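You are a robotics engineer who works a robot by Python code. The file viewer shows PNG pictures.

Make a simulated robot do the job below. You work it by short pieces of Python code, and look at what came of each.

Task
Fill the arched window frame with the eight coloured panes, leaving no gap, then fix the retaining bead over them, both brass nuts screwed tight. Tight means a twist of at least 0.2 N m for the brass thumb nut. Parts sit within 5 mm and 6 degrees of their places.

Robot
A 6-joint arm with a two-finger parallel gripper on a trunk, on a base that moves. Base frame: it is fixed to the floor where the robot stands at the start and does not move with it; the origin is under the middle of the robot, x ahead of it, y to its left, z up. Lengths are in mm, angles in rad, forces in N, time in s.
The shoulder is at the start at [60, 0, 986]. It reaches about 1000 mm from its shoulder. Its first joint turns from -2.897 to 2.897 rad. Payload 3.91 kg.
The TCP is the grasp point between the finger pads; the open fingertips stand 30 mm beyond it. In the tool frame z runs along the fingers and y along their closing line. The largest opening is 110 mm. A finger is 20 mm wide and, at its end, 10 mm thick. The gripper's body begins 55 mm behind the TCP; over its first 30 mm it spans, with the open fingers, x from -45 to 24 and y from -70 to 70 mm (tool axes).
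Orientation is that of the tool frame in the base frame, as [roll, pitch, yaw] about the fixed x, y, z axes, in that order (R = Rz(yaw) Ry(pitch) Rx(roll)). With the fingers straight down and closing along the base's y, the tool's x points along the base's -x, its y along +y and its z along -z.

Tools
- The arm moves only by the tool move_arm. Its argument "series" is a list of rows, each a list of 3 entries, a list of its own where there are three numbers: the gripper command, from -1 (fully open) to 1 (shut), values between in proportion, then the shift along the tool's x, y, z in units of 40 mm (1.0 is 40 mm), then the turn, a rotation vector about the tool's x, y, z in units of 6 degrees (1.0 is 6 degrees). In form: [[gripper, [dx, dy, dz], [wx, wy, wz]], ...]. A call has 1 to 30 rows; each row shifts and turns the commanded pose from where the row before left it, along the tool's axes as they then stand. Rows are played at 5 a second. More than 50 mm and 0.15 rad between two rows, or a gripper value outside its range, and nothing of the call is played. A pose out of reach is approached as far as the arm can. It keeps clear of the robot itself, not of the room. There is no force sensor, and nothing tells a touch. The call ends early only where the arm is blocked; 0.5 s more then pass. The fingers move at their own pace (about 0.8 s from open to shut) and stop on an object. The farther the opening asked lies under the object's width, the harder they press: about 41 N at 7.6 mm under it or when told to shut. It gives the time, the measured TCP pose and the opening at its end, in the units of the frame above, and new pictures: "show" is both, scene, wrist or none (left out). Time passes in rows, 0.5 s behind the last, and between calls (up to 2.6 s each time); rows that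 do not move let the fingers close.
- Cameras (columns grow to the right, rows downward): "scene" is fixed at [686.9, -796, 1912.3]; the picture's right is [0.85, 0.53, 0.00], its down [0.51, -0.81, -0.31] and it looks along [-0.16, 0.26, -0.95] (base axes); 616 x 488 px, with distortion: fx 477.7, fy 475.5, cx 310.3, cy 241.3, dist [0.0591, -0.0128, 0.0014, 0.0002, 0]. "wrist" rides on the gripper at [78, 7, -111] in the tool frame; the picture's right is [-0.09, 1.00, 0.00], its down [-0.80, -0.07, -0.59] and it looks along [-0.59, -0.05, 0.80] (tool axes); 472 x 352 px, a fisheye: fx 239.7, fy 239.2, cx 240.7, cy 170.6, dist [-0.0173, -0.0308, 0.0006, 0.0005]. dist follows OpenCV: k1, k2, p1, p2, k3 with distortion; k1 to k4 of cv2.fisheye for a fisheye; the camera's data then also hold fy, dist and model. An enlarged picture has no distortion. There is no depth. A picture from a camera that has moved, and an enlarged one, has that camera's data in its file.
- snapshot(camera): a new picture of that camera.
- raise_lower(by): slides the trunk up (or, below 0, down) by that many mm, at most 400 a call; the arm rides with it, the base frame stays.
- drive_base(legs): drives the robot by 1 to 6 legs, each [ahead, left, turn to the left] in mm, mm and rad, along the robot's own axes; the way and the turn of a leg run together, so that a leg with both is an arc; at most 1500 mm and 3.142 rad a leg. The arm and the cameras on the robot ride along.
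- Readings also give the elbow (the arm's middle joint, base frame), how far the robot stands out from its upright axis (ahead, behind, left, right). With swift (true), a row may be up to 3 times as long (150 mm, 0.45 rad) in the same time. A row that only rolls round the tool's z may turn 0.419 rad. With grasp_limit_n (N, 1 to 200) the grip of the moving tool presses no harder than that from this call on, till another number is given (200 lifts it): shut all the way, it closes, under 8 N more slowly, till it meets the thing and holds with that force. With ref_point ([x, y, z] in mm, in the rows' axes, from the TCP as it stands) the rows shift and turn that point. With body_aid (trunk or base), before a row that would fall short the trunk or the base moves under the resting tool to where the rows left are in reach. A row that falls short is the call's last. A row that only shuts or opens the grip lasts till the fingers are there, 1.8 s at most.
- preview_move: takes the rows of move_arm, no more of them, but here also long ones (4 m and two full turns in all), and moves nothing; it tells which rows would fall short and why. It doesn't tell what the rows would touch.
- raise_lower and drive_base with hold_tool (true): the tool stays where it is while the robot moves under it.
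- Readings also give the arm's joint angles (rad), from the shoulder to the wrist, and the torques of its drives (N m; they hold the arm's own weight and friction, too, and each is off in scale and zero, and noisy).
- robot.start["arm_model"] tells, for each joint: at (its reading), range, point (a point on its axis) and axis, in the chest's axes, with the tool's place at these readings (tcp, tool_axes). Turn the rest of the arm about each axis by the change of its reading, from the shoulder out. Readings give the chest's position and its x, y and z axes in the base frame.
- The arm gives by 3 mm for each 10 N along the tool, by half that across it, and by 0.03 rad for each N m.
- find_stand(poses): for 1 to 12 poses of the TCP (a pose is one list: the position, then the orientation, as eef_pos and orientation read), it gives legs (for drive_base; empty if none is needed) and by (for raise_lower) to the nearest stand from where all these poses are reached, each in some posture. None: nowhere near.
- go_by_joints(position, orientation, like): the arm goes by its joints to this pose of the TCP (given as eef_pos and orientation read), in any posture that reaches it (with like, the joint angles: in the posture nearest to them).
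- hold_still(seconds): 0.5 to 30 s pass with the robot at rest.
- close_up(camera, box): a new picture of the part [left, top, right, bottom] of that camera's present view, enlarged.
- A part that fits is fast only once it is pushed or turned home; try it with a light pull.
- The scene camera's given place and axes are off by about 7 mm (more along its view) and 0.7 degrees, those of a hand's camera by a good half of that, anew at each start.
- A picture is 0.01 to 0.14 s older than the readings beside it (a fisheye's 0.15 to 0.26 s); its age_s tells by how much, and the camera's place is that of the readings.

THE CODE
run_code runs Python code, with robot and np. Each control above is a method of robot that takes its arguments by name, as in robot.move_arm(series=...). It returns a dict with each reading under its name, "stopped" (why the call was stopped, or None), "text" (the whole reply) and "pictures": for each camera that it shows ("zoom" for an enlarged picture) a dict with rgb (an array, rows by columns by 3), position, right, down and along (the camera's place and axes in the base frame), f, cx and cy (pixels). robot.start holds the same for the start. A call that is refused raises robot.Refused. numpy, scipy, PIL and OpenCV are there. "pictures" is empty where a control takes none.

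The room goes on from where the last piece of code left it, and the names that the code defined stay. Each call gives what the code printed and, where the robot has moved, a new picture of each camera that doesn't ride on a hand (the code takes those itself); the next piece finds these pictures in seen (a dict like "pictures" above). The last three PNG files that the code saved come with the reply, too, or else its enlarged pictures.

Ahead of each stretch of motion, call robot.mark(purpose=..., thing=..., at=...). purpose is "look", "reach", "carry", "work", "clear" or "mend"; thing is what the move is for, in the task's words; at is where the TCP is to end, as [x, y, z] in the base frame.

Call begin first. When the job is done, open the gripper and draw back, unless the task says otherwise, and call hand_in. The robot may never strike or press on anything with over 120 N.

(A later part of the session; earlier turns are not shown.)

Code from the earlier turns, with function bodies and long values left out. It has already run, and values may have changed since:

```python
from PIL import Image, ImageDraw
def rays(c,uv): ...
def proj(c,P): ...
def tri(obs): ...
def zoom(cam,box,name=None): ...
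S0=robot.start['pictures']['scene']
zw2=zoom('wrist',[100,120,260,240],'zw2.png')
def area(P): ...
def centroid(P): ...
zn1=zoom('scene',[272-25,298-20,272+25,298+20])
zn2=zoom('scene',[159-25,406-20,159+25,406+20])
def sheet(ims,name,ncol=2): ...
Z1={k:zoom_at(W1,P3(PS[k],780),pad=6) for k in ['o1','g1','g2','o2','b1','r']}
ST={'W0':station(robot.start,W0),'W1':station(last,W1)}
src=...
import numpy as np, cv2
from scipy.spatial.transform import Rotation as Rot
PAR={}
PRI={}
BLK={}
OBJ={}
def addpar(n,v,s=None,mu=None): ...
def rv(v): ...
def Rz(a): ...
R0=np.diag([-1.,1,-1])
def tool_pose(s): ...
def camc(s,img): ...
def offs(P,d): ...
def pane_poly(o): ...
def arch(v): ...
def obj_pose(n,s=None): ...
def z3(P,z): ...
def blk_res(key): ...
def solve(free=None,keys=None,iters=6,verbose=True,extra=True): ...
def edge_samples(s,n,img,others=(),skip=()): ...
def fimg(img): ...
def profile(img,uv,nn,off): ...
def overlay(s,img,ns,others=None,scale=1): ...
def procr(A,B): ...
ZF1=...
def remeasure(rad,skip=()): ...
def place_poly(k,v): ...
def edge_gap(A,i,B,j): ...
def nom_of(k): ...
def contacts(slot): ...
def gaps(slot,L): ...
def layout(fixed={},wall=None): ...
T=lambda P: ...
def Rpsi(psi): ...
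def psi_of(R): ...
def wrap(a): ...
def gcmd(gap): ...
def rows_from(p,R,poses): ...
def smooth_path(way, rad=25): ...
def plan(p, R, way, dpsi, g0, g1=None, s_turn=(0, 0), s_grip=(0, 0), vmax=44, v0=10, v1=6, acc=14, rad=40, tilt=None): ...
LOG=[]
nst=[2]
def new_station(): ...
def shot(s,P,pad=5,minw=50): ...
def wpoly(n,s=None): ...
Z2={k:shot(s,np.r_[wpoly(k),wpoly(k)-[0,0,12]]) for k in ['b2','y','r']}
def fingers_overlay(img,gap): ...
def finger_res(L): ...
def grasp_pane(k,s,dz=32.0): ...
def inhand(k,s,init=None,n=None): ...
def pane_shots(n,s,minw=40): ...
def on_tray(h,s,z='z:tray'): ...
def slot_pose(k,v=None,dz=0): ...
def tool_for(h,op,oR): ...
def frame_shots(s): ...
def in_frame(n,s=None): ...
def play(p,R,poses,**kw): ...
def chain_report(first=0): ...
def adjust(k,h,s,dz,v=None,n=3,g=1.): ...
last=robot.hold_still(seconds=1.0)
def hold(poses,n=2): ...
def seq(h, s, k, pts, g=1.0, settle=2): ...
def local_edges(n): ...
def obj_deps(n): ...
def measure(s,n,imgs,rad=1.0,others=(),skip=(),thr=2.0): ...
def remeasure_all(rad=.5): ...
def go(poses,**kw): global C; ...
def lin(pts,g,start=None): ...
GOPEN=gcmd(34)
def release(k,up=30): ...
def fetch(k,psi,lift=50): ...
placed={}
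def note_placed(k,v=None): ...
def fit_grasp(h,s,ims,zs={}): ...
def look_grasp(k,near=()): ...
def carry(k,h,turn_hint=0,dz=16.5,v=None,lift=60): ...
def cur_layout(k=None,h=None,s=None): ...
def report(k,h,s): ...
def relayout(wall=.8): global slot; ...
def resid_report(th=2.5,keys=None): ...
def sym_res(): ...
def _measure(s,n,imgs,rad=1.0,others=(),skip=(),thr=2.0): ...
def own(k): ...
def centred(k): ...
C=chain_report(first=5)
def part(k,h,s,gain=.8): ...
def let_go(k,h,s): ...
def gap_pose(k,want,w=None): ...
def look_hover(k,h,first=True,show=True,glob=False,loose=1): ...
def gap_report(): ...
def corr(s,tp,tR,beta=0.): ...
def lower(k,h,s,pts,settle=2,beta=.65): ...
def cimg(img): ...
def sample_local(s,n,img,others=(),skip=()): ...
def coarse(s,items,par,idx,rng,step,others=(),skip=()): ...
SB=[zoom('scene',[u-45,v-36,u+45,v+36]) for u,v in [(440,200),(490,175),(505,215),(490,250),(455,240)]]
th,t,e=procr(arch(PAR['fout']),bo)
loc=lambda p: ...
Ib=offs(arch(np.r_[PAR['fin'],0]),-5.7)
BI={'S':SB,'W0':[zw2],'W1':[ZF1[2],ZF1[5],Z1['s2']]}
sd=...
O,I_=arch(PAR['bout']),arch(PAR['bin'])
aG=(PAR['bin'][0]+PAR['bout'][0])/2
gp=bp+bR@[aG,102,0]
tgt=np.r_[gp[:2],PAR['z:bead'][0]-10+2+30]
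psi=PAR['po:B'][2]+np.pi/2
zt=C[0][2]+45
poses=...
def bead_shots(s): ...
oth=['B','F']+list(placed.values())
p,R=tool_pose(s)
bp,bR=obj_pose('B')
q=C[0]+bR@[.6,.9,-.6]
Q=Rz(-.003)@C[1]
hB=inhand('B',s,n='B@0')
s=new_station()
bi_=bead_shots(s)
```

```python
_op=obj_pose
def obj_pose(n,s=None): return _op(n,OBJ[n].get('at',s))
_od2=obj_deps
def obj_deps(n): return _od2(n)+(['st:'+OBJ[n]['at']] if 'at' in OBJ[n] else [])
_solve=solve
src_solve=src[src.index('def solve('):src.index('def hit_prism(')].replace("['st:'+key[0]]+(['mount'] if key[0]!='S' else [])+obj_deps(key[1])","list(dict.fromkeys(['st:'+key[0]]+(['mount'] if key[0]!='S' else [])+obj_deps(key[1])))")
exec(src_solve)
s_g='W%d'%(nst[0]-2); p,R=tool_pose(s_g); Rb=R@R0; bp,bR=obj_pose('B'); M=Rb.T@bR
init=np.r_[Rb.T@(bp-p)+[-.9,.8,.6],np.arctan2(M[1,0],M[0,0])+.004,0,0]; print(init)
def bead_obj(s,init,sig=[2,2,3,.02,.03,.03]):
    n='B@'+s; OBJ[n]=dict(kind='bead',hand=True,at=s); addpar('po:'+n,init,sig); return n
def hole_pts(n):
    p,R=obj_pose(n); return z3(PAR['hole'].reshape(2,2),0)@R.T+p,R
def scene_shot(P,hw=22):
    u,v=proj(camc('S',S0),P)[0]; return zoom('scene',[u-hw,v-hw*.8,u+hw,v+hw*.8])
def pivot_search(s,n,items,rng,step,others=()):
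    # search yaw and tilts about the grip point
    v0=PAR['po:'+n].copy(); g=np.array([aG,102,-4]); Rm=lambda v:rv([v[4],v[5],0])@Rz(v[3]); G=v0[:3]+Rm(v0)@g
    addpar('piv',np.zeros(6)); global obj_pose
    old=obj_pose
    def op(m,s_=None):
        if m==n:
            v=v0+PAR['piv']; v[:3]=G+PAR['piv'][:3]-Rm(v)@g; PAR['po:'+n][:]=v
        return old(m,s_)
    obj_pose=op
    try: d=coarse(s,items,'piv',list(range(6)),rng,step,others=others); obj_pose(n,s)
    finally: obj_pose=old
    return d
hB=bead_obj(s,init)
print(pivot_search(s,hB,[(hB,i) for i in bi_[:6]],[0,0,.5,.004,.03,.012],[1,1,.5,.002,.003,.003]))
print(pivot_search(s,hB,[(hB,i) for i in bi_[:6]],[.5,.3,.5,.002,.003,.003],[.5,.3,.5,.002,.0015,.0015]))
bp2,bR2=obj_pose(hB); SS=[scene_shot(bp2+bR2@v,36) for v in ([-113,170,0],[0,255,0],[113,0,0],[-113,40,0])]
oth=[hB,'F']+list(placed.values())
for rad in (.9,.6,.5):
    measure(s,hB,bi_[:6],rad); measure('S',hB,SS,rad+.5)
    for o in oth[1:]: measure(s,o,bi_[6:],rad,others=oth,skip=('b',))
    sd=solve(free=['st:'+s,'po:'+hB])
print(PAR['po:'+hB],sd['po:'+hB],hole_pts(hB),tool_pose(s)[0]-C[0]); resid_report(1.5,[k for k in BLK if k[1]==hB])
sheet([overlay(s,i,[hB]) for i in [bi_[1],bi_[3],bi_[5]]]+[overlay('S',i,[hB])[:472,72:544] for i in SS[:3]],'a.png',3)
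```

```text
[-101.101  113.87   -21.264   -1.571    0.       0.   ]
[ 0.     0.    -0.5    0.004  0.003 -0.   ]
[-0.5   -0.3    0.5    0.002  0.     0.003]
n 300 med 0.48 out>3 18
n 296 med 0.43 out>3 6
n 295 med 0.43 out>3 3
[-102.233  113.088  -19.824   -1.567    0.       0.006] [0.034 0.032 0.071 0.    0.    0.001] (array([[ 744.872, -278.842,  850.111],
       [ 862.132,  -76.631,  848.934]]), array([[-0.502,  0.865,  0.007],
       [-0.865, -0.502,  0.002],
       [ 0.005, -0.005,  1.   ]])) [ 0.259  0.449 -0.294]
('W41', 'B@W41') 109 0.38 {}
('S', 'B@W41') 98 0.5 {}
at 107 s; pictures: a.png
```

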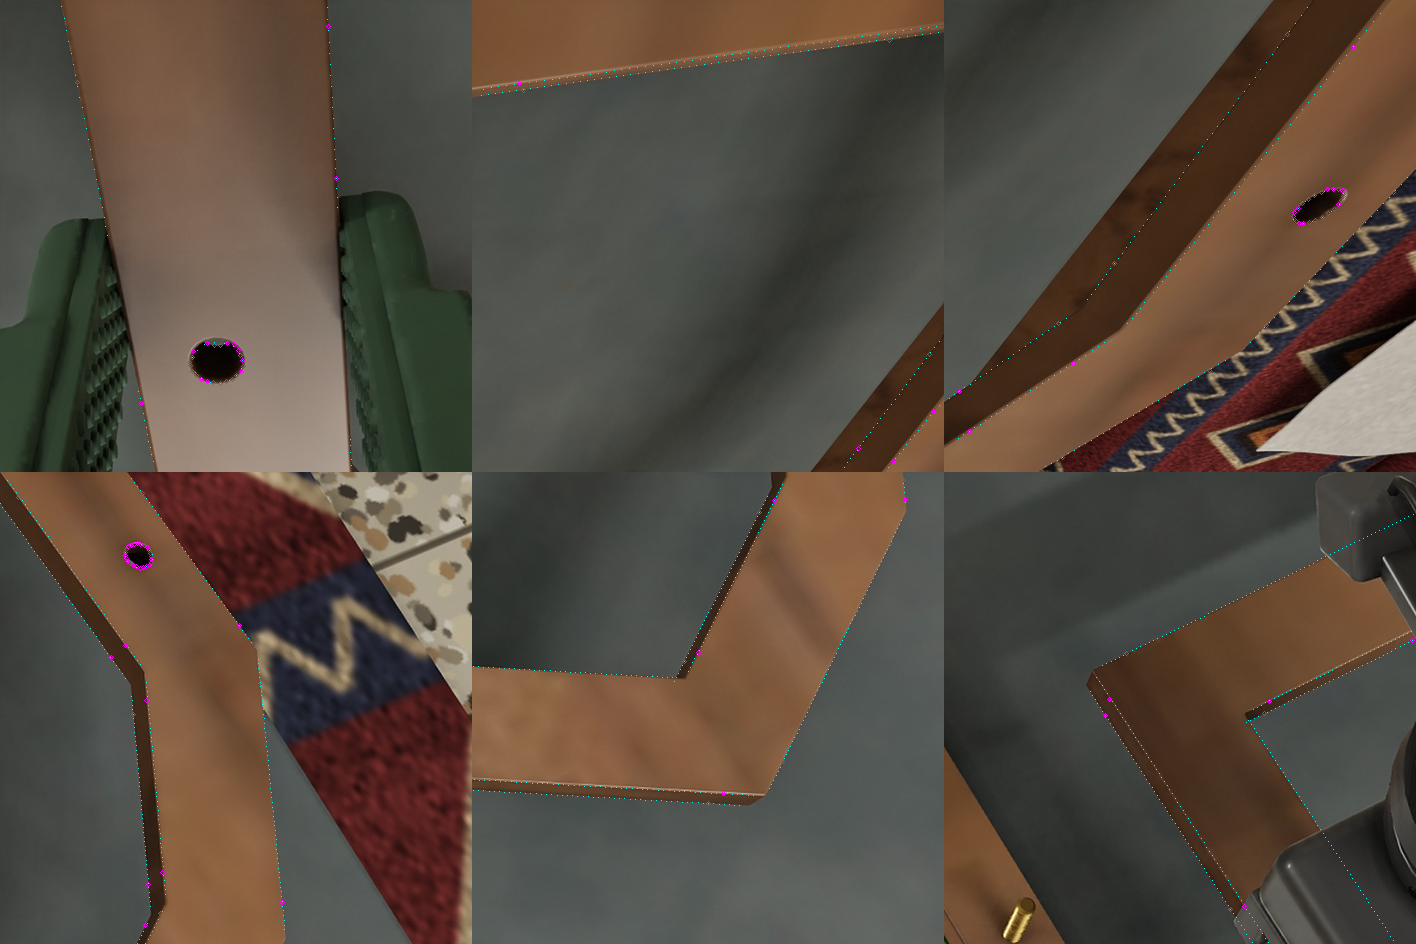

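```python
def bead_target(dz,off=(0,0,0)):
    fp,fR=obj_pose('F'); st=PAR['stud'].reshape(2,2); ho=PAR['hole'].reshape(2,2); th,t,_=procr(ho,st)
    return fp+fR@np.r_[t+off[:2],dz+PAR['bdim'][0]], fR@Rz(th+off[2])
tp,tR=tool_for(hB,*bead_target(28.5)); p,R=tool_pose(s); tRc=tR@R.T@C[1]; tp=tp-[.3,.7,0]
print(tp,np.degrees(psi_of(tRc)),tRc[:,2])
poses=hold(plan(C[0],C[1],[np.r_[(C[0][:2]*.15+tp[:2]*.85),C[0][2]],tp],wrap(psi_of(tRc)-psi_of(C[1])),1.,vmax=32,v0=4,v1=3,acc=6,tilt=tRc@Rpsi(psi_of(tRc)).T),3)
robot.mark(purpose='carry',thing='retaining bead',at=(tp-[0,0,28.5]).tolist())
go(poses)
def look_bead(hprev,show=True,search=True):
    s=new_station(); bi_=bead_shots(s); n=bead_obj(s,PAR['po:'+hprev].copy(),[1,1,1.5,.01,.01,.01]); oth=[n,'F']+list(placed.values())
    for b in [(280,100,380,210),(350,100,440,200)]:
        z=zoom('wrist',b); bi_.append(z); ST[s]['imgs'].append(z)
    if search:
        print('slip',pivot_search(s,n,[(n,i) for i in bi_[:6]],[0,0,.5,.004,.009,.009],[1,1,.5,.002,.003,.003]))
    coarse(s,[(o,i) for i in bi_ for o in oth[1:]],'st:'+s,[0,1,2],[1.5,1.5,1.5],[.5,.5,.5],others=oth)
    bp2,bR2=obj_pose(n); SS=[scene_shot(bp2+bR2@v,36) for v in ([-113,170,0],[0,255,0],[113,150,0],[-113,30,0])]+[scene_shot(bp2+bR2@[-117,113,-10],18)]
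    for rad in (.9,.6,.5):
        measure(s,n,bi_[:6],rad); measure('S',n,SS,rad+.3)
        for o in oth[1:]: measure(s,o,bi_,rad,others=oth,skip=('b',) if o!='F' else ('f','i'))
        sd=solve(free=['st:'+s,'po:'+n],verbose=rad==.5)
    fp,fR=obj_pose('F'); H,Rb=hole_pts(n); Hb=(H-Rb[:,2]*PAR['bdim'][0]-fp)@fR
    print(s,'in hand',PAR['po:'+n],'\n hole bottom - stud',Hb[:,:2]-PAR['stud'].reshape(2,2),'height',Hb[:,2],'tilt',fR.T@Rb[:,2],'tool-cmd',tool_pose(s)[0]-C[0],'torques',last['joint torques'])
    resid_report(1.5,[k for k in BLK if k[1]==n or k==(s,'F')])
    if show: sheet([overlay(s,i,oth[:2],others=oth) for i in [bi_[1],bi_[5],bi_[7]]]+[overlay('S',i,oth[:2])[:472,72:544] for i in [SS[4],SS[2],SS[1]]],'a.png',3)
    return s,n
s,hB=look_bead(hB)
Image.fromarray(ST[s]['base']['rgb']).resize((944,704),Image.LANCZOS).save('w.png')
```

```text
[ 506.219 -473.796  855.796] -31.00179331355802 [ 0.007  0.002 -1.   ]
rows 17 t 110.8 stopped None pos [ 505.4 -473.4  856.7] err [-0.819  0.396  0.904] rot err [0.001 0.003 0.007] gap 32.5 q [-0.44, 0.696, 0.0, 1.674, 0.005, 0.771, 0.361]
slip [ 0.     0.     0.    -0.002  0.     0.   ]
n 559 med 0.47 out>3 9
W42 in hand [-102.599  113.207  -19.811   -1.569   -0.001    0.005] 
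 hole bottom - stud [[ 1.332 -1.221]
 [ 1.355 -2.265]] height [29.629 30.398] tilt [0.003 0.    1.   ] tool-cmd [-0.982 -0.226  0.858] torques [-0.71, -29.59, 0.16, -4.62, -0.52, -0.06, -0.09]
('W42', 'B@W42') 108 0.55 {}
('S', 'B@W42') 149 0.62 {'i4': -3.0}
('W42', 'F') 26 0.38 {}
at 111 s; pictures: scene, a.png, w.png
```

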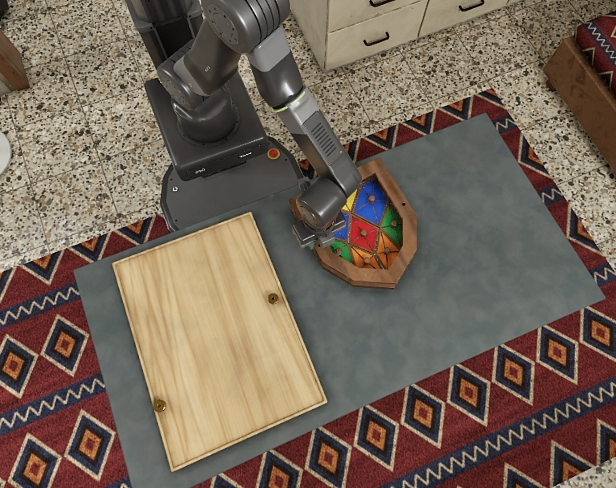

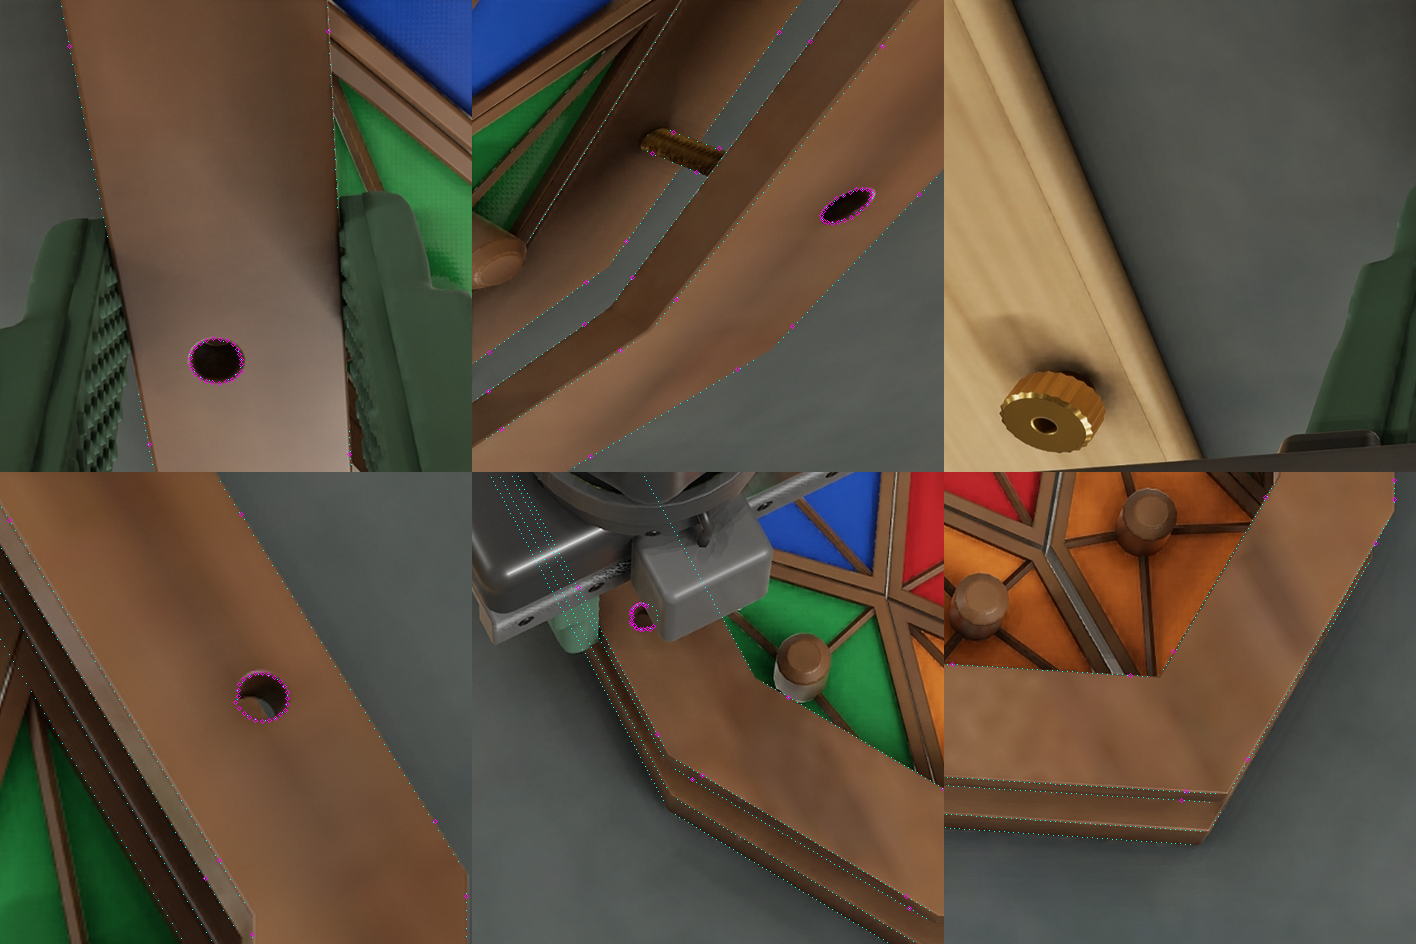

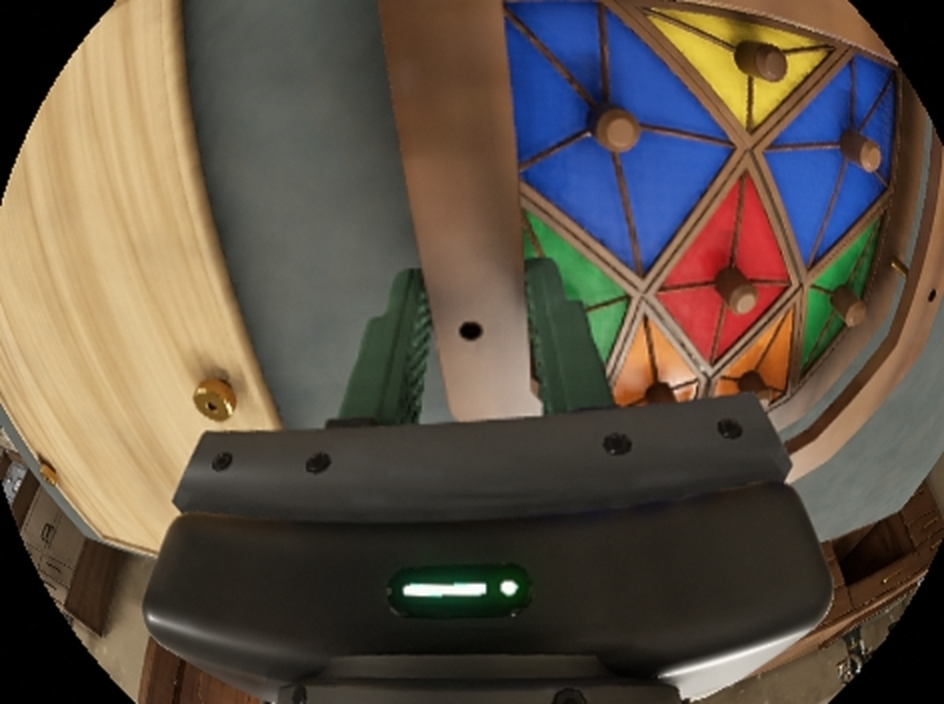

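```python
Zn42=shot(s,[[485.5,-645,800]],minw=40); s42=s
def bead_move(s,hB,dzs,gain=1.,beta=.4,settle=3,off=(0,0,0)):
    pts=[]
    for dz,n in dzs:
        tp,tR=tool_for(hB,*bead_target(dz,np.array(off,float))); p,R=tool_pose(s)
        tp[:2]=p[:2]+gain*(tp[:2]-p[:2]); w_=Rot.from_matrix(tR@R.T).as_rotvec(); w_[:2]*=.5; w_[2]*=gain
        pts.append((*corr(s,tp,rv(w_)@R,beta),n))
    return go(hold(lin(pts,1.),settle))
bead_move(s,hB,[(25.8,3)],beta=.35)
s,hB=look_bead(hB)
```

```text
rows 6 t 112.1 stopped None pos [ 507.1 -473.6  853.2] err [-0.415 -0.168  1.323] rot err [ 0.001  0.001 -0.001] gap 32.5 q [-0.442, 0.707, 0.0, 1.669, 0.003, 0.766, 0.374]
slip [0.    0.    0.    0.    0.    0.003]
n 540 med 0.46 out>3 8
W43 in hand [-102.033  113.272  -19.88    -1.569    0.       0.006] 
 hole bottom - stud [[-0.3    0.118]
 [-0.276  1.421]] height [25.232 26.342] tilt [ 0.005 -0.     1.   ] tool-cmd [-0.688  0.47   0.759] torques [-0.01, -29.26, -0.09, -4.36, -0.59, -0.09, 0.0]
('W43', 'B@W43') 103 0.73 {'h0': 1.5}
('S', 'B@W43') 143 0.5 {'f5': -1.5}
('W43', 'F') 24 0.28 {}
at 112 s; pictures: scene, a.png
```

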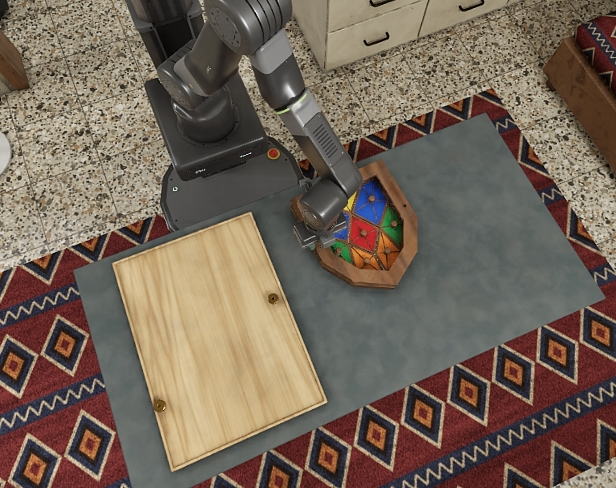

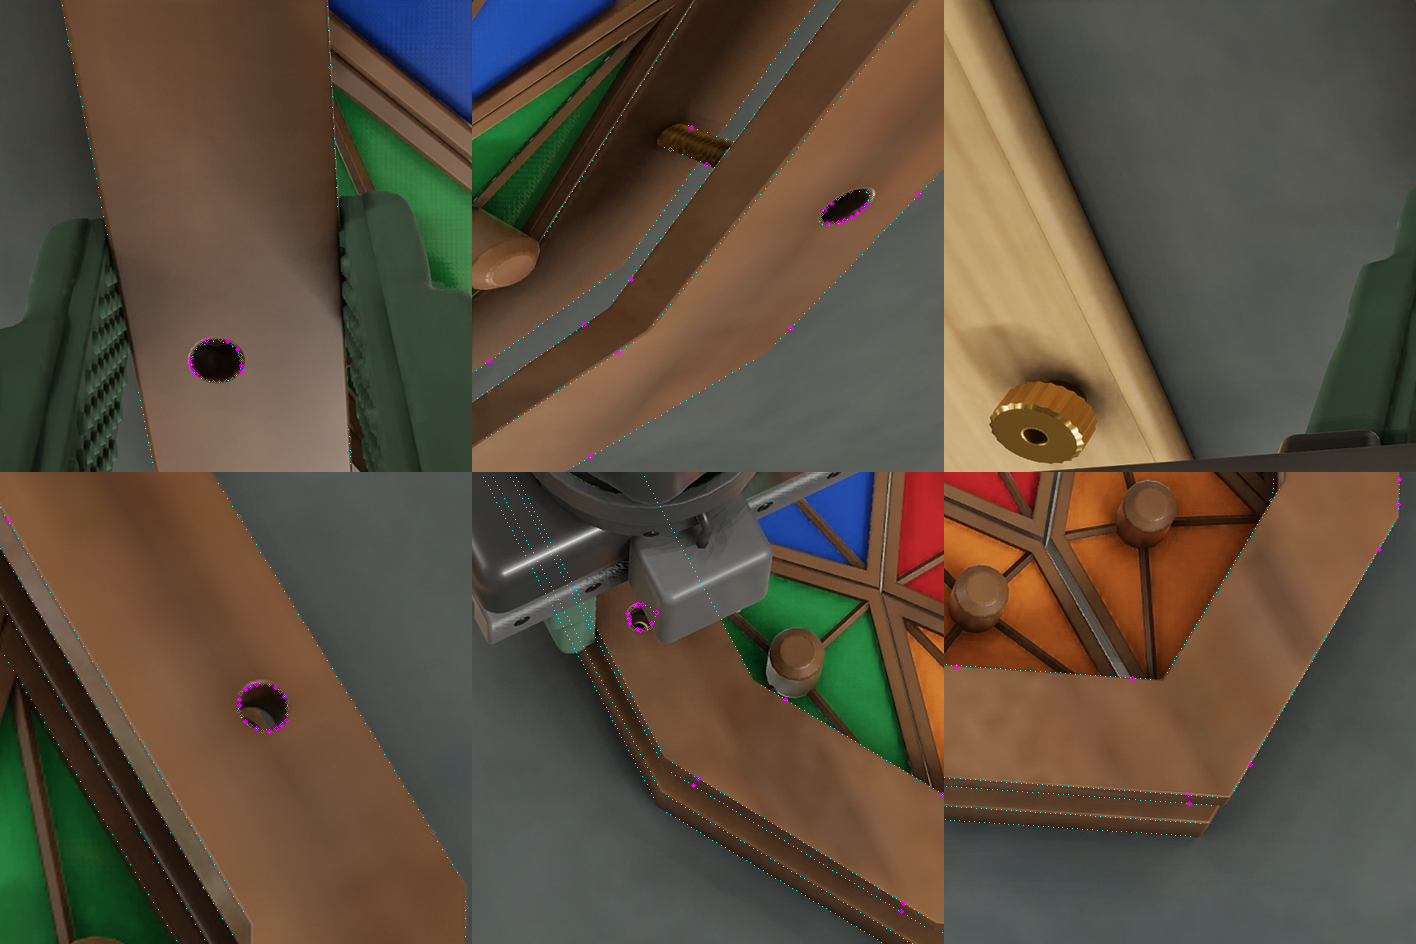

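```python
fp,fR=obj_pose('F'); q=C[0]+fR@[.15,-.15,0]; Q=Rz(.0025)@C[1]
go(hold(lin([(q-[0,0,.5],Q,2),(q-[0,0,7.5],Q,4)],1.),2))
s,hB=look_bead(hB)
```

```text
rows 8 t 113.8 stopped None pos [ 507.4 -473.3  846.1] err [0.091 0.184 1.723] rot err [ 0.     0.002 -0.001] gap 32.5 q [-0.442, 0.723, 0.0, 1.67, 0.003, 0.749, 0.37]
slip [ 0.     0.     0.5    0.002 -0.003 -0.006]
n 542 med 0.44 out>3 9
W44 in hand [-102.371  113.13   -19.994   -1.568    0.       0.004] 
 hole bottom - stud [[-0.337  0.654]
 [-0.317  1.068]] height [18.305 19.084] tilt [0.003 0.    1.   ] tool-cmd [0.131 0.141 1.181] torques [-0.48, -30.84, 0.12, -3.92, -0.5, -0.13, 0.1]
('W44', 'B@W44') 110 0.52 {'f0': -2.4}
('S', 'B@W44') 148 0.48 {'b3': -2.6, 'f5': -1.9}
at 114 s; pictures: scene, a.png
```

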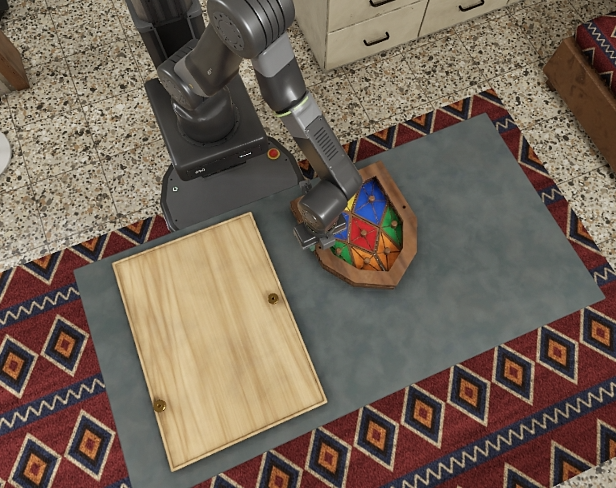

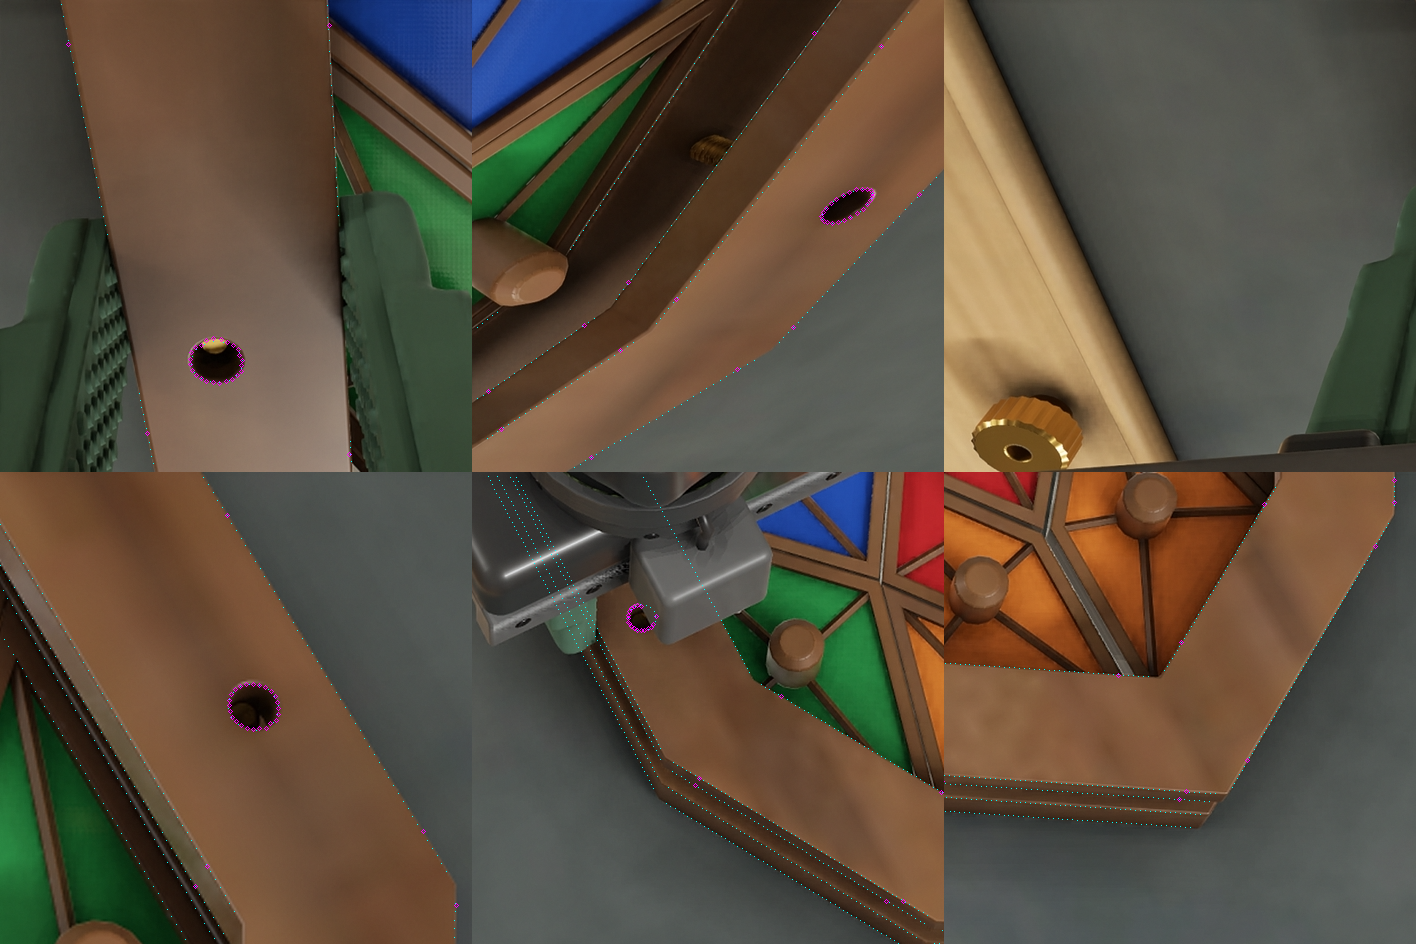

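```python
q=C[0]+fR@[.2,-.45,0]; Q=C[1]
go(hold(lin([(q-[0,0,4],Q,1),(q-[0,0,15],Q,3),(q-[0,0,17.7],Q,2)],1.),2))
s,hB=look_bead(hB)
```

```text
rows 8 t 115.5 stopped None pos [ 506.1 -472.   827.7] err [-0.72   1.425  1.023] rot err [ 0.     0.002 -0.005] gap 32.5 q [-0.443, 0.756, 0.0, 1.679, 0.002, 0.705, 0.375]
slip [ 0.     0.     0.5   -0.002 -0.003  0.003]
n 520 med 0.44 out>3 17
W45 in hand [-102.182  113.226  -19.747   -1.568   -0.003    0.006] 
 hole bottom - stud [[ 0.031 -0.504]
 [ 0.052  0.761]] height [1.634 1.303] tilt [-0.001  0.001  1.   ] tool-cmd [-0.668  0.495  1.801] torques [-0.19, -27.01, 0.1, -4.32, -0.2, 0.34, -0.1]
('W45', 'B@W45') 108 0.52 {}
('S', 'B@W45') 148 0.81 {'i3': 1.5, 'b3': -1.5, 'f5': -2.1}
('W45', 'F') 10 0.21 {}
at 116 s; pictures: scene, a.png
```

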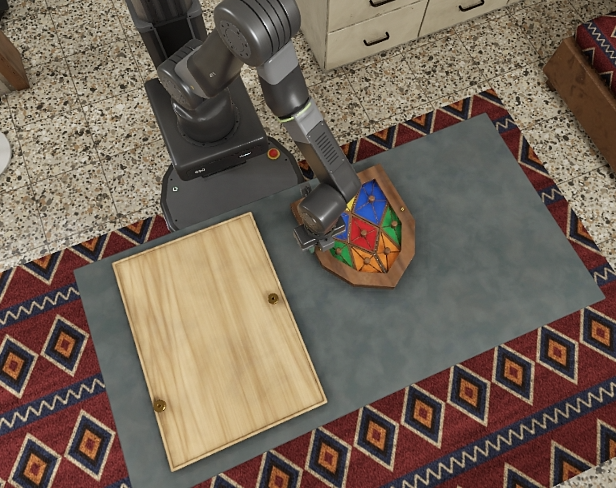

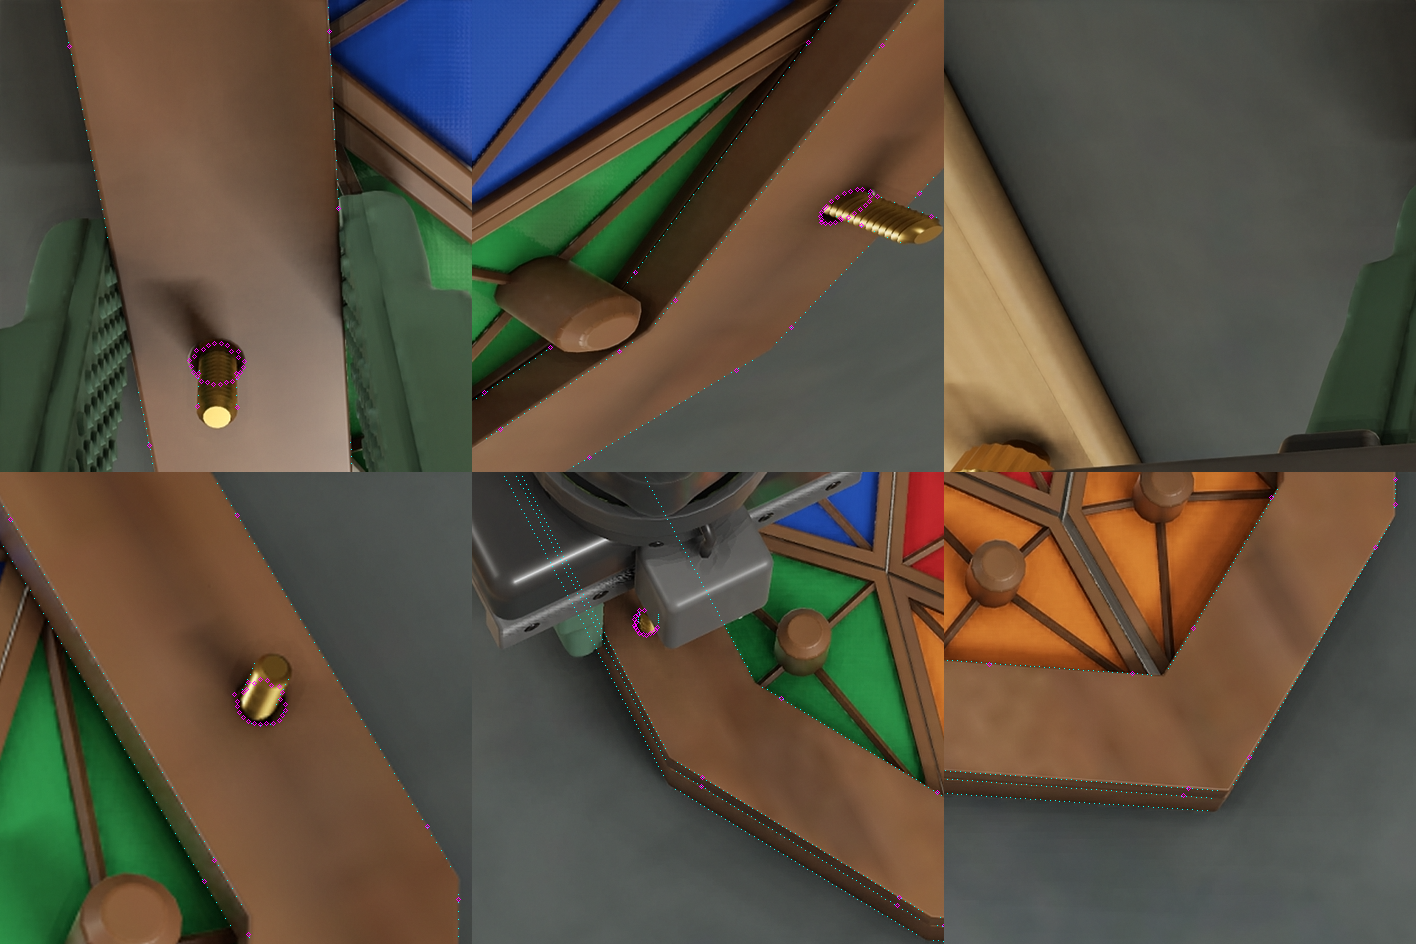

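```python
Zst=shot(s,[hole_pts(hB)[0][0]+[0,0,6]],minw=34); s45=s
robot.mark(purpose='clear',thing='retaining bead',at=(C[0]+[0,0,40]).tolist())
bp,bR=obj_pose(hB)
go(hold([(gcmd(44),C[0]+[0,0,1.2],C[1])],2))
OBJ['BF']=dict(kind='bead'); addpar('po:BF',[bp[0],bp[1],bp[2]-1.0,np.arctan2(bR[1,0],bR[0,0]),0,0],[2,2,2,.01,.01,.01])
s=new_station(); bi_=bead_shots(s)+[zoom('wrist',(280,100,380,210)),zoom('wrist',(350,100,440,200))]; oth=['BF','F']+list(placed.values())
SS=[scene_shot(bp+bR@v,36) for v in ([-113,170,0],[0,255,0],[113,170,0],[-113,30,0])]
coarse(s,[(o,i) for i in bi_ for o in oth[2:]],'st:'+s,[0,1,2],[1.5,1.5,1.5],[.5,.5,.5],others=oth)
print(coarse(s,[('BF',i) for i in bi_],'po:BF',[0,1,2],[.75,.75,1.5],[.25,.25,.25],others=oth,skip=('h',)))
for rad in (.8,.6,.5):
    measure(s,'BF',bi_,rad,others=oth,skip=('h',)); measure('S','BF',SS,rad+.3,skip=('h',))
    for o in oth[2:]: measure(s,o,bi_,rad,others=oth,skip=('b',))
    solve(free=['st:'+s,'po:BF'],verbose=rad==.5)
fp,fR=obj_pose('F'); H,Rb=hole_pts('BF'); print('bead top over frame at holes',(H-fp)@fR,fR.T@Rb[:,2],last['joint torques'])
sheet([Zn42['rgb'],Z2['n2']['rgb'],Zst['rgb'],overlay(s,bi_[5],['BF']),overlay(s,bi_[1],['BF']),SS[1]['rgb'][:472,72:544]],'a.png',3)
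```

```text
rows 3 t 116.4 stopped None pos [ 507.5 -473.4  827.7] err [ 0.68   0.025 -0.177] rot err [-0.001  0.    -0.005] gap 43.7 q [-0.443, 0.756, 0.0, 1.679, 0.0, 0.703, 0.377]
[0.25 0.   0.  ]
n 346 med 0.39 out>3 5
bead top over frame at holes [[ 117.048  113.47    10.93 ]
 [-116.702  114.565   10.443]] [-0.002  0.     1.   ] [-0.26, -29.46, -0.1, -3.11, -0.52, 0.0, -0.05]
at 116 s; pictures: scene, a.png
```

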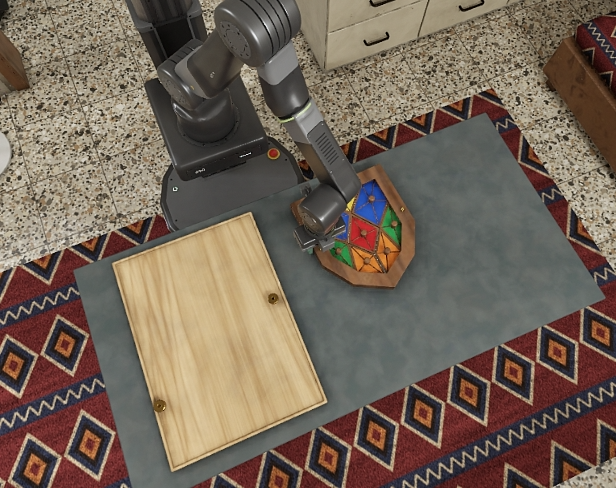

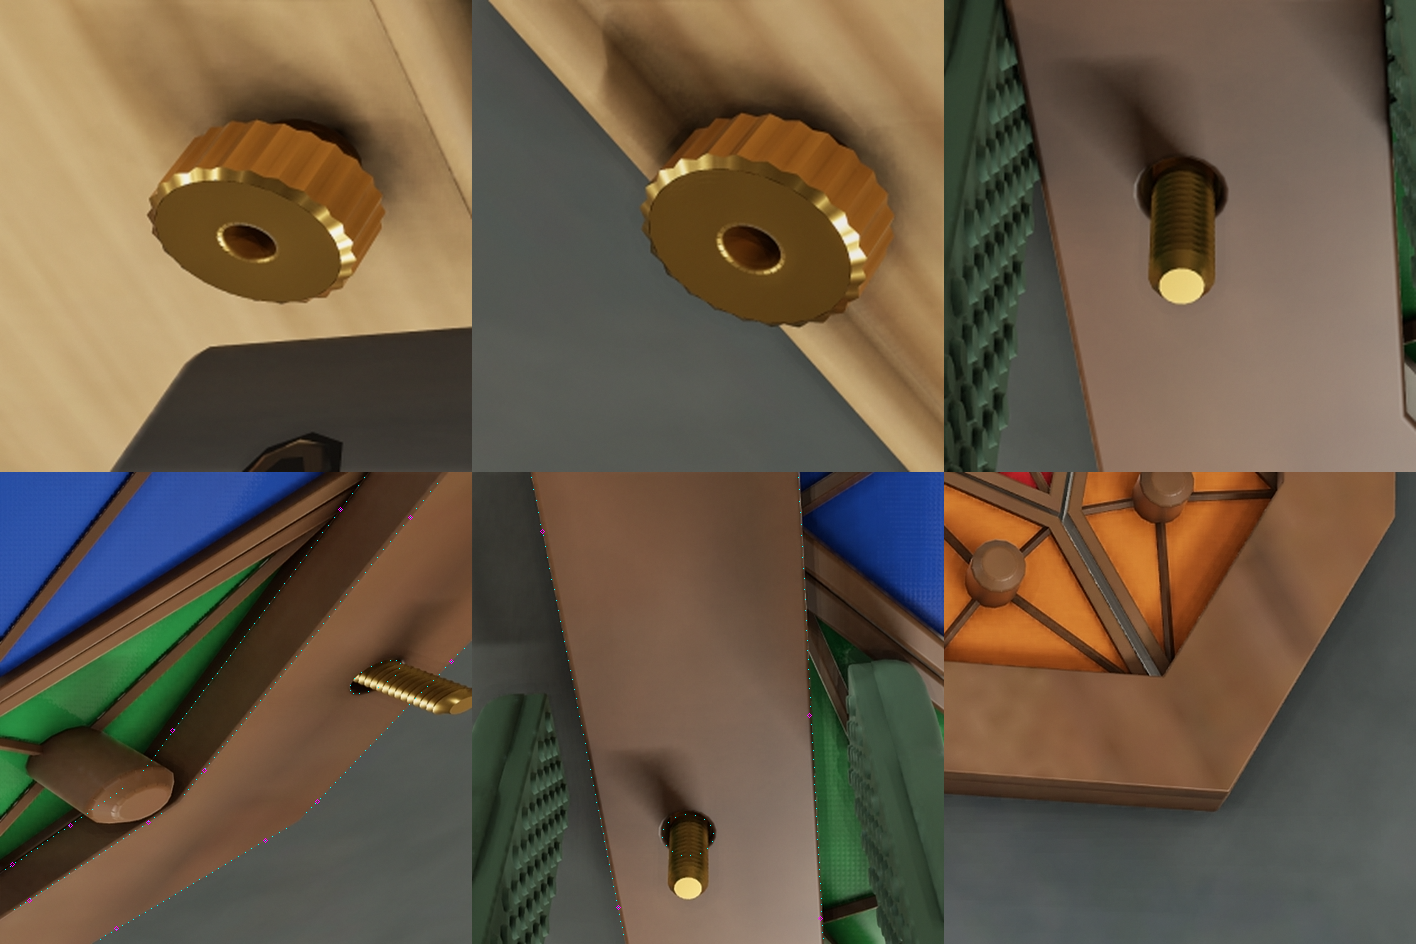

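```python
P1,e1=tri([(camc('S',zn1),(320,245)),(camc('W1',Z1['n1']),(242,255)),(camc(s42,Zn42),(246,242))])
P2,e2=tri([(camc('S',zn2),(307,244)),(camc('W1',Z1['n2']),(234,250)),(camc('W2',Z2['n2']),(278,248))])
print(P1,e1,P2,e2,'tray floor',PAR['z:tray']-11.7)
def on_axis(c,uv,xy):
    d=rays(c,uv)[0]; p=np.array(c['position']); t=((xy-p[:2])@d[:2])/(d[:2]@d[:2]); q=p+t*d; return q[2],np.linalg.norm(q[:2]-xy)
SW=z3(PAR['stud'].reshape(2,2),0)@fR.T+fp
print('stud tip',np.array(on_axis(camc(s45,Zst),(1181-944,286),SW[0,:2]))-[fp[2],0],SW)
addpar('ndim',[3.6,11.6],[.5,.6])
for n,P in (('n1',P1),('n2',P2)): OBJ[n]=dict(kind='nut'); addpar('po:'+n,[*P,0,0,0],[2,2,2,.001,.003,.003])
NI=[('S','n1',zn1),('W1','n1',Z1['n1']),(s42,'n1',Zn42),('S','n2',zn2),('W1','n2',Z1['n2']),('W2','n2',Z2['n2'])]
def draw_circ(im,s_,img,P,r,col,sc=1):
    a=np.linspace(0,2*np.pi,60); uv=proj(camc(s_,img),P+np.c_[r*np.cos(a),r*np.sin(a),0*a])
    for p in uv: cv2.circle(im,(int(round(p[0]*sc+(sc-1)/2)),int(round(p[1]*sc+(sc-1)/2))),1 if sc>1 else 0,col,-1)
ims=[]
for s_,n,img in [NI[2],NI[5]]:
    im=cv2.resize(img['rgb'],None,fx=2,fy=2,interpolation=cv2.INTER_CUBIC); P=PAR['po:'+n][:3]
    for dz,r,col in [(0,3.7,(0,255,255)),(0,11.6,(0,255,255)),(-1,13,(255,0,255)),(-10,13,(255,0,255)),(-18,7,(0,255,0))]: draw_circ(im,s_,img,P+[0,0,dz],r,col,2)
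    ims.append(im[100:750,200:900])
sheet(ims,'a.png')
```

```text
[ 485.799 -644.861  802.892] [0.135 0.2   0.23 ] [ 408.587 -976.976  802.221] [0.041 0.299 0.277] tray floor [785.349]
stud tip [23.653  0.061] [[ 515.164 -482.212  797.202]
 [ 634.851 -281.404  797.202]]
at 116 s; pictures: a.png
```

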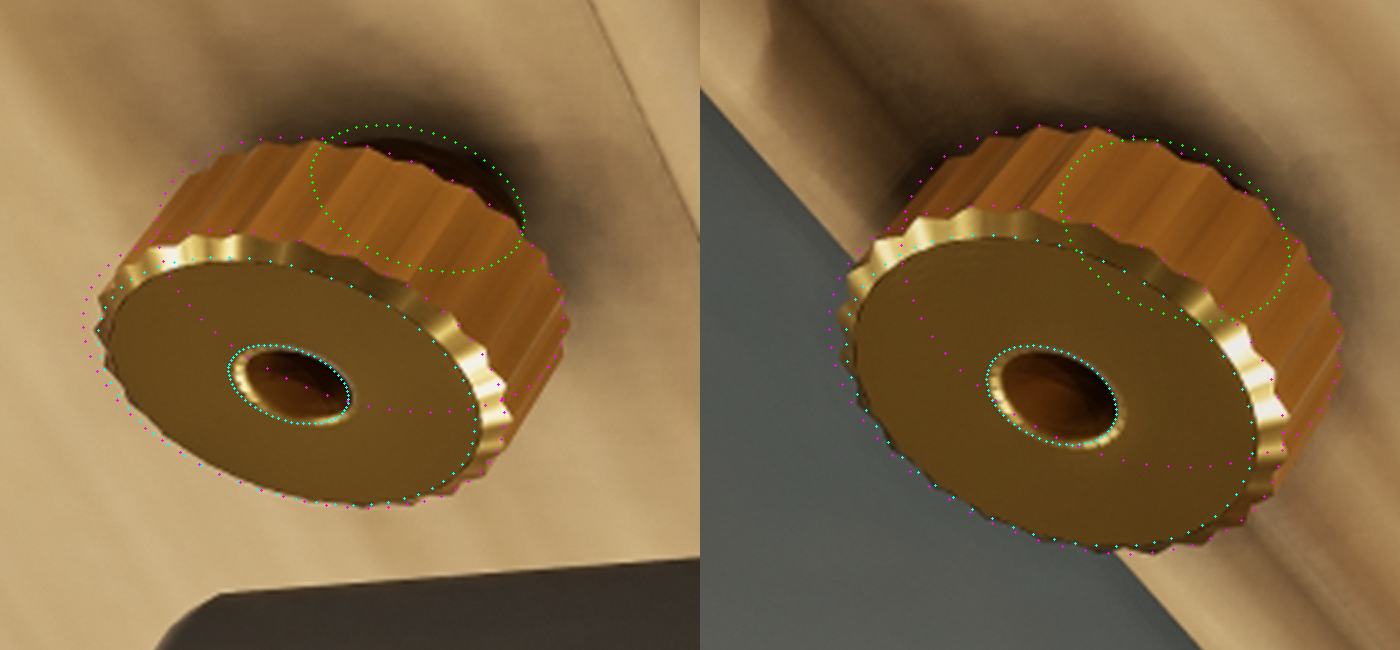

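```python
for rad in (.6,.4):
    for s_,n,img in NI: measure(s_,n,[img],rad)
    solve(free=['po:n1','po:n2','ndim'])
print(PAR['po:n1'],PAR['po:n2'],PAR['ndim'])
GN=gcmd(38)
def reach_nut(n,psi,lift,g0):
    tgt=PAR['po:'+n][:3]+[0,0,30-8.2]; zt=max(C[0][2]+lift,tgt[2]+40)
    poses=hold(plan(C[0],C[1],[np.r_[C[0][:2],zt],np.r_[tgt[:2],zt],tgt],np.radians(psi)-psi_u(),g0,GN,s_turn=(32,25),s_grip=(35,40),v0=8,v1=3,acc=9,rad=24),2)
    pv=robot.preview_move(series=rows_from(*C,poses))['text']; assert pv.startswith('every'),pv
    robot.mark(purpose='reach',thing='brass nut',at=tgt.tolist()); go(poses)
def psi_u():
    q=last['joint angles']; a=-0.613-q[0]-q[6]; return a+wrap(psi_of(C[1])-a)
def look_nut(n,s):
    P=obj_pose(n,s)[0]; z=shot(s,[P],minw=56); return z
reach_nut('n1',55,48,gcmd(44))
s=new_station(); zn=look_nut('n1',s)
OBJ['n1a']=dict(kind='nut'); addpar('po:n1a',PAR['po:n1'].copy(),[2,2,.3,.001,.002,.002])
print(coarse(s,[('n1a',zn)],'po:n1a',[0,1],[2.5,2.5],[.2,.2]))
for rad in (.5,.4): measure(s,'n1a',[zn],rad); solve(free=['po:n1a'])
p,R=tool_pose(s); print('nut in tool',(PAR['po:n1a'][:3]-p)@R,p-C[0],R[:,2])
sheet([overlay(s,zn,['n1a'],scale=1.6),cv2.resize(ST[s]['base']['rgb'],None,fx=2,fy=2)],'a.png')
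```

```text
n 277 med 1.02 out>3 7
n 279 med 0.69 out>3 0
[ 485.803 -645.18   802.611    0.       0.001    0.003] [ 408.744 -976.797  802.448    0.       0.001    0.004] [ 3.422 11.516]
rows 17 t 120.5 stopped None pos [ 484.4 -645.7  824.3] err [-1.403 -0.52  -0.111] rot err [ 0.004  0.    -0.001] gap 37.7 q [-0.093, 0.848, 0.0, 1.482, 0.002, 0.819, -1.478]
[0.5 0.3]
n 48 med 0.56 out>3 1
n 48 med 0.59 out>3 0
nut in tool [-1.85  -1.068 23.012] [-1.197 -0.404  0.47 ] [-0.001  0.003 -1.   ]
at 121 s; pictures: scene, a.png
```

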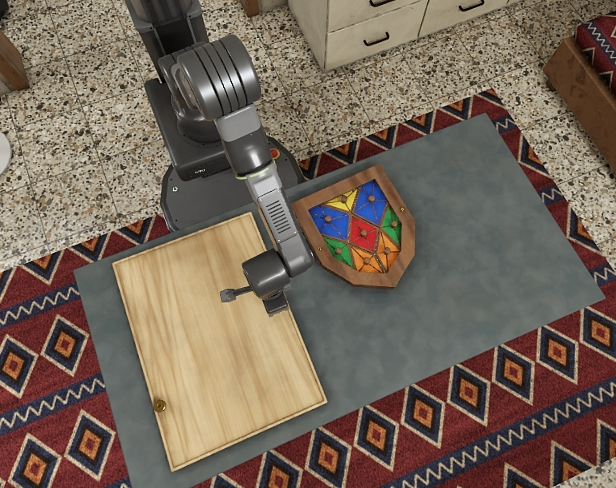

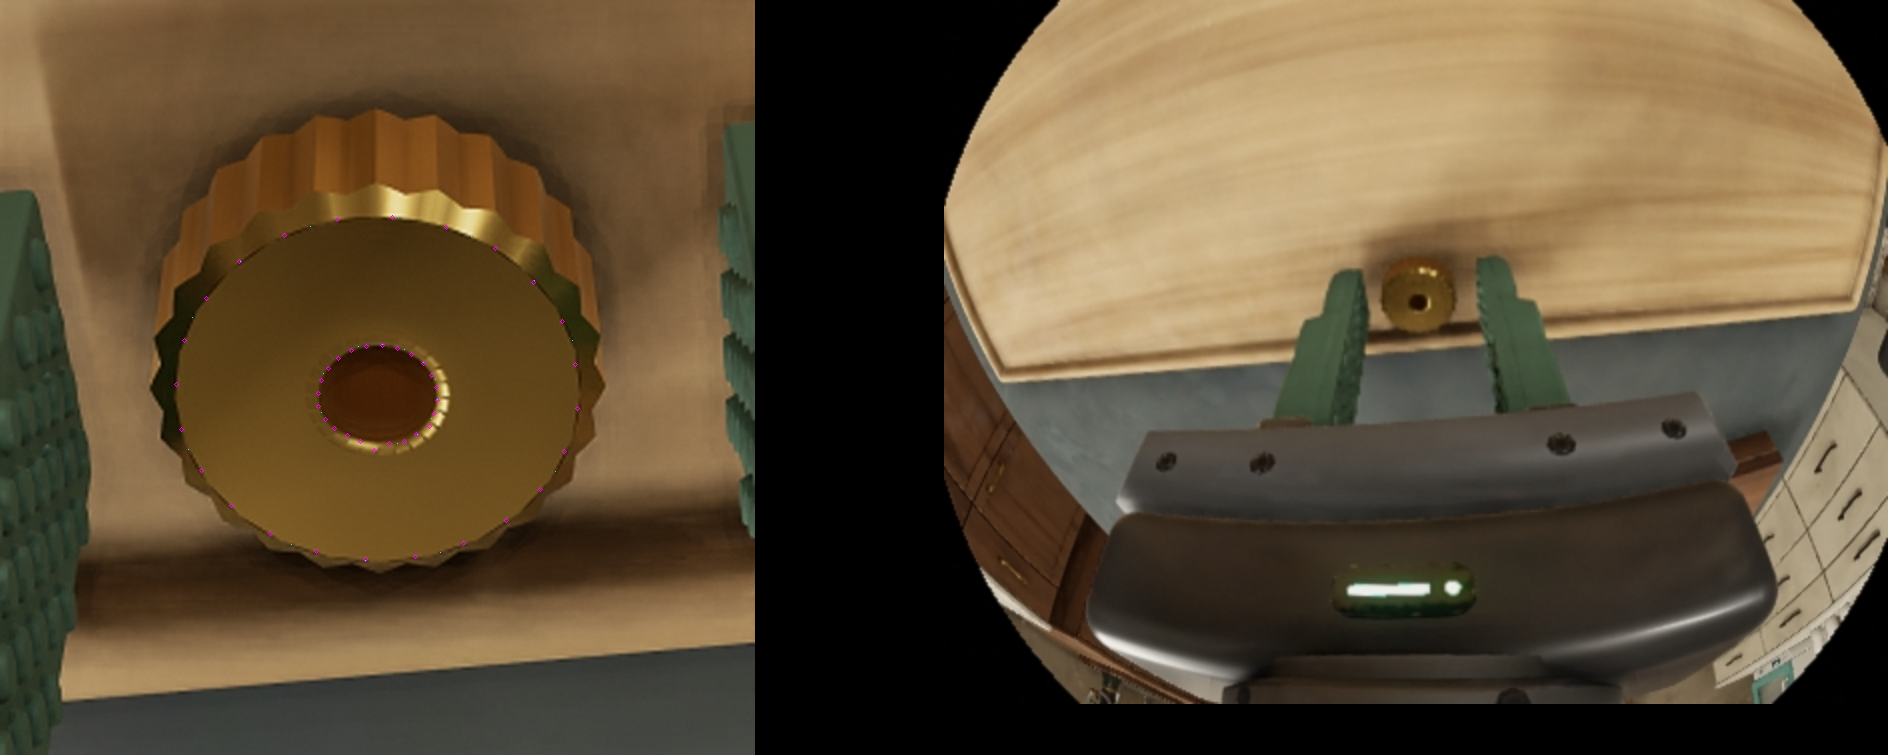

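```python
GG=gcmd(21)
q=C[0]+C[1]@[-1.25,-.7,1.0]
go([(gcmd(34),q,C[1]),(gcmd(34),q,C[1]),(GG,q,C[1]),(GG,q,C[1])])
def nut_in_hand(s,init,zsig=.4,search=1.5,show=True):
    n='N@'+s; OBJ[n]=dict(kind='nut',hand=True); addpar('po:'+n,np.r_[init[:3],0,0,0],[2,2,zsig,.001,.004,.004])
    z=look_nut(n,s); d=coarse(s,[(n,z)],'po:'+n,[0,1],[search,search],[.15,.15])
    for rad in (.45,.35): measure(s,n,[z],rad); solve(free=['po:'+n],verbose=False)
    r=blk_res((s,n)); print(s,'nut in hand',PAR['po:'+n],'fit',len(r),np.median(abs(r)).round(2))
    return n,z
s=new_station(); hN,z=nut_in_hand(s,[0,0,-21.8]); print(obj_pose(hN,s)[0])
Image.fromarray(overlay(s,z,[hN],scale=1.6)).save('a.png')
```

```text
rows 4 t 121.4 stopped None pos [ 485.  -644.6  823.3] err [-2.093 -0.042 -0.111] rot err [ 0.004 -0.001 -0.001] gap 23.5 q [-0.094, 0.85, 0.0, 1.482, 0.005, 0.813, -1.478]
W48 nut in hand [ -0.496   0.022 -22.31   -0.     -0.      0.003] fit 43 0.42
[ 485.053 -644.048  801.56 ]
at 121 s; pictures: scene, a.png
```

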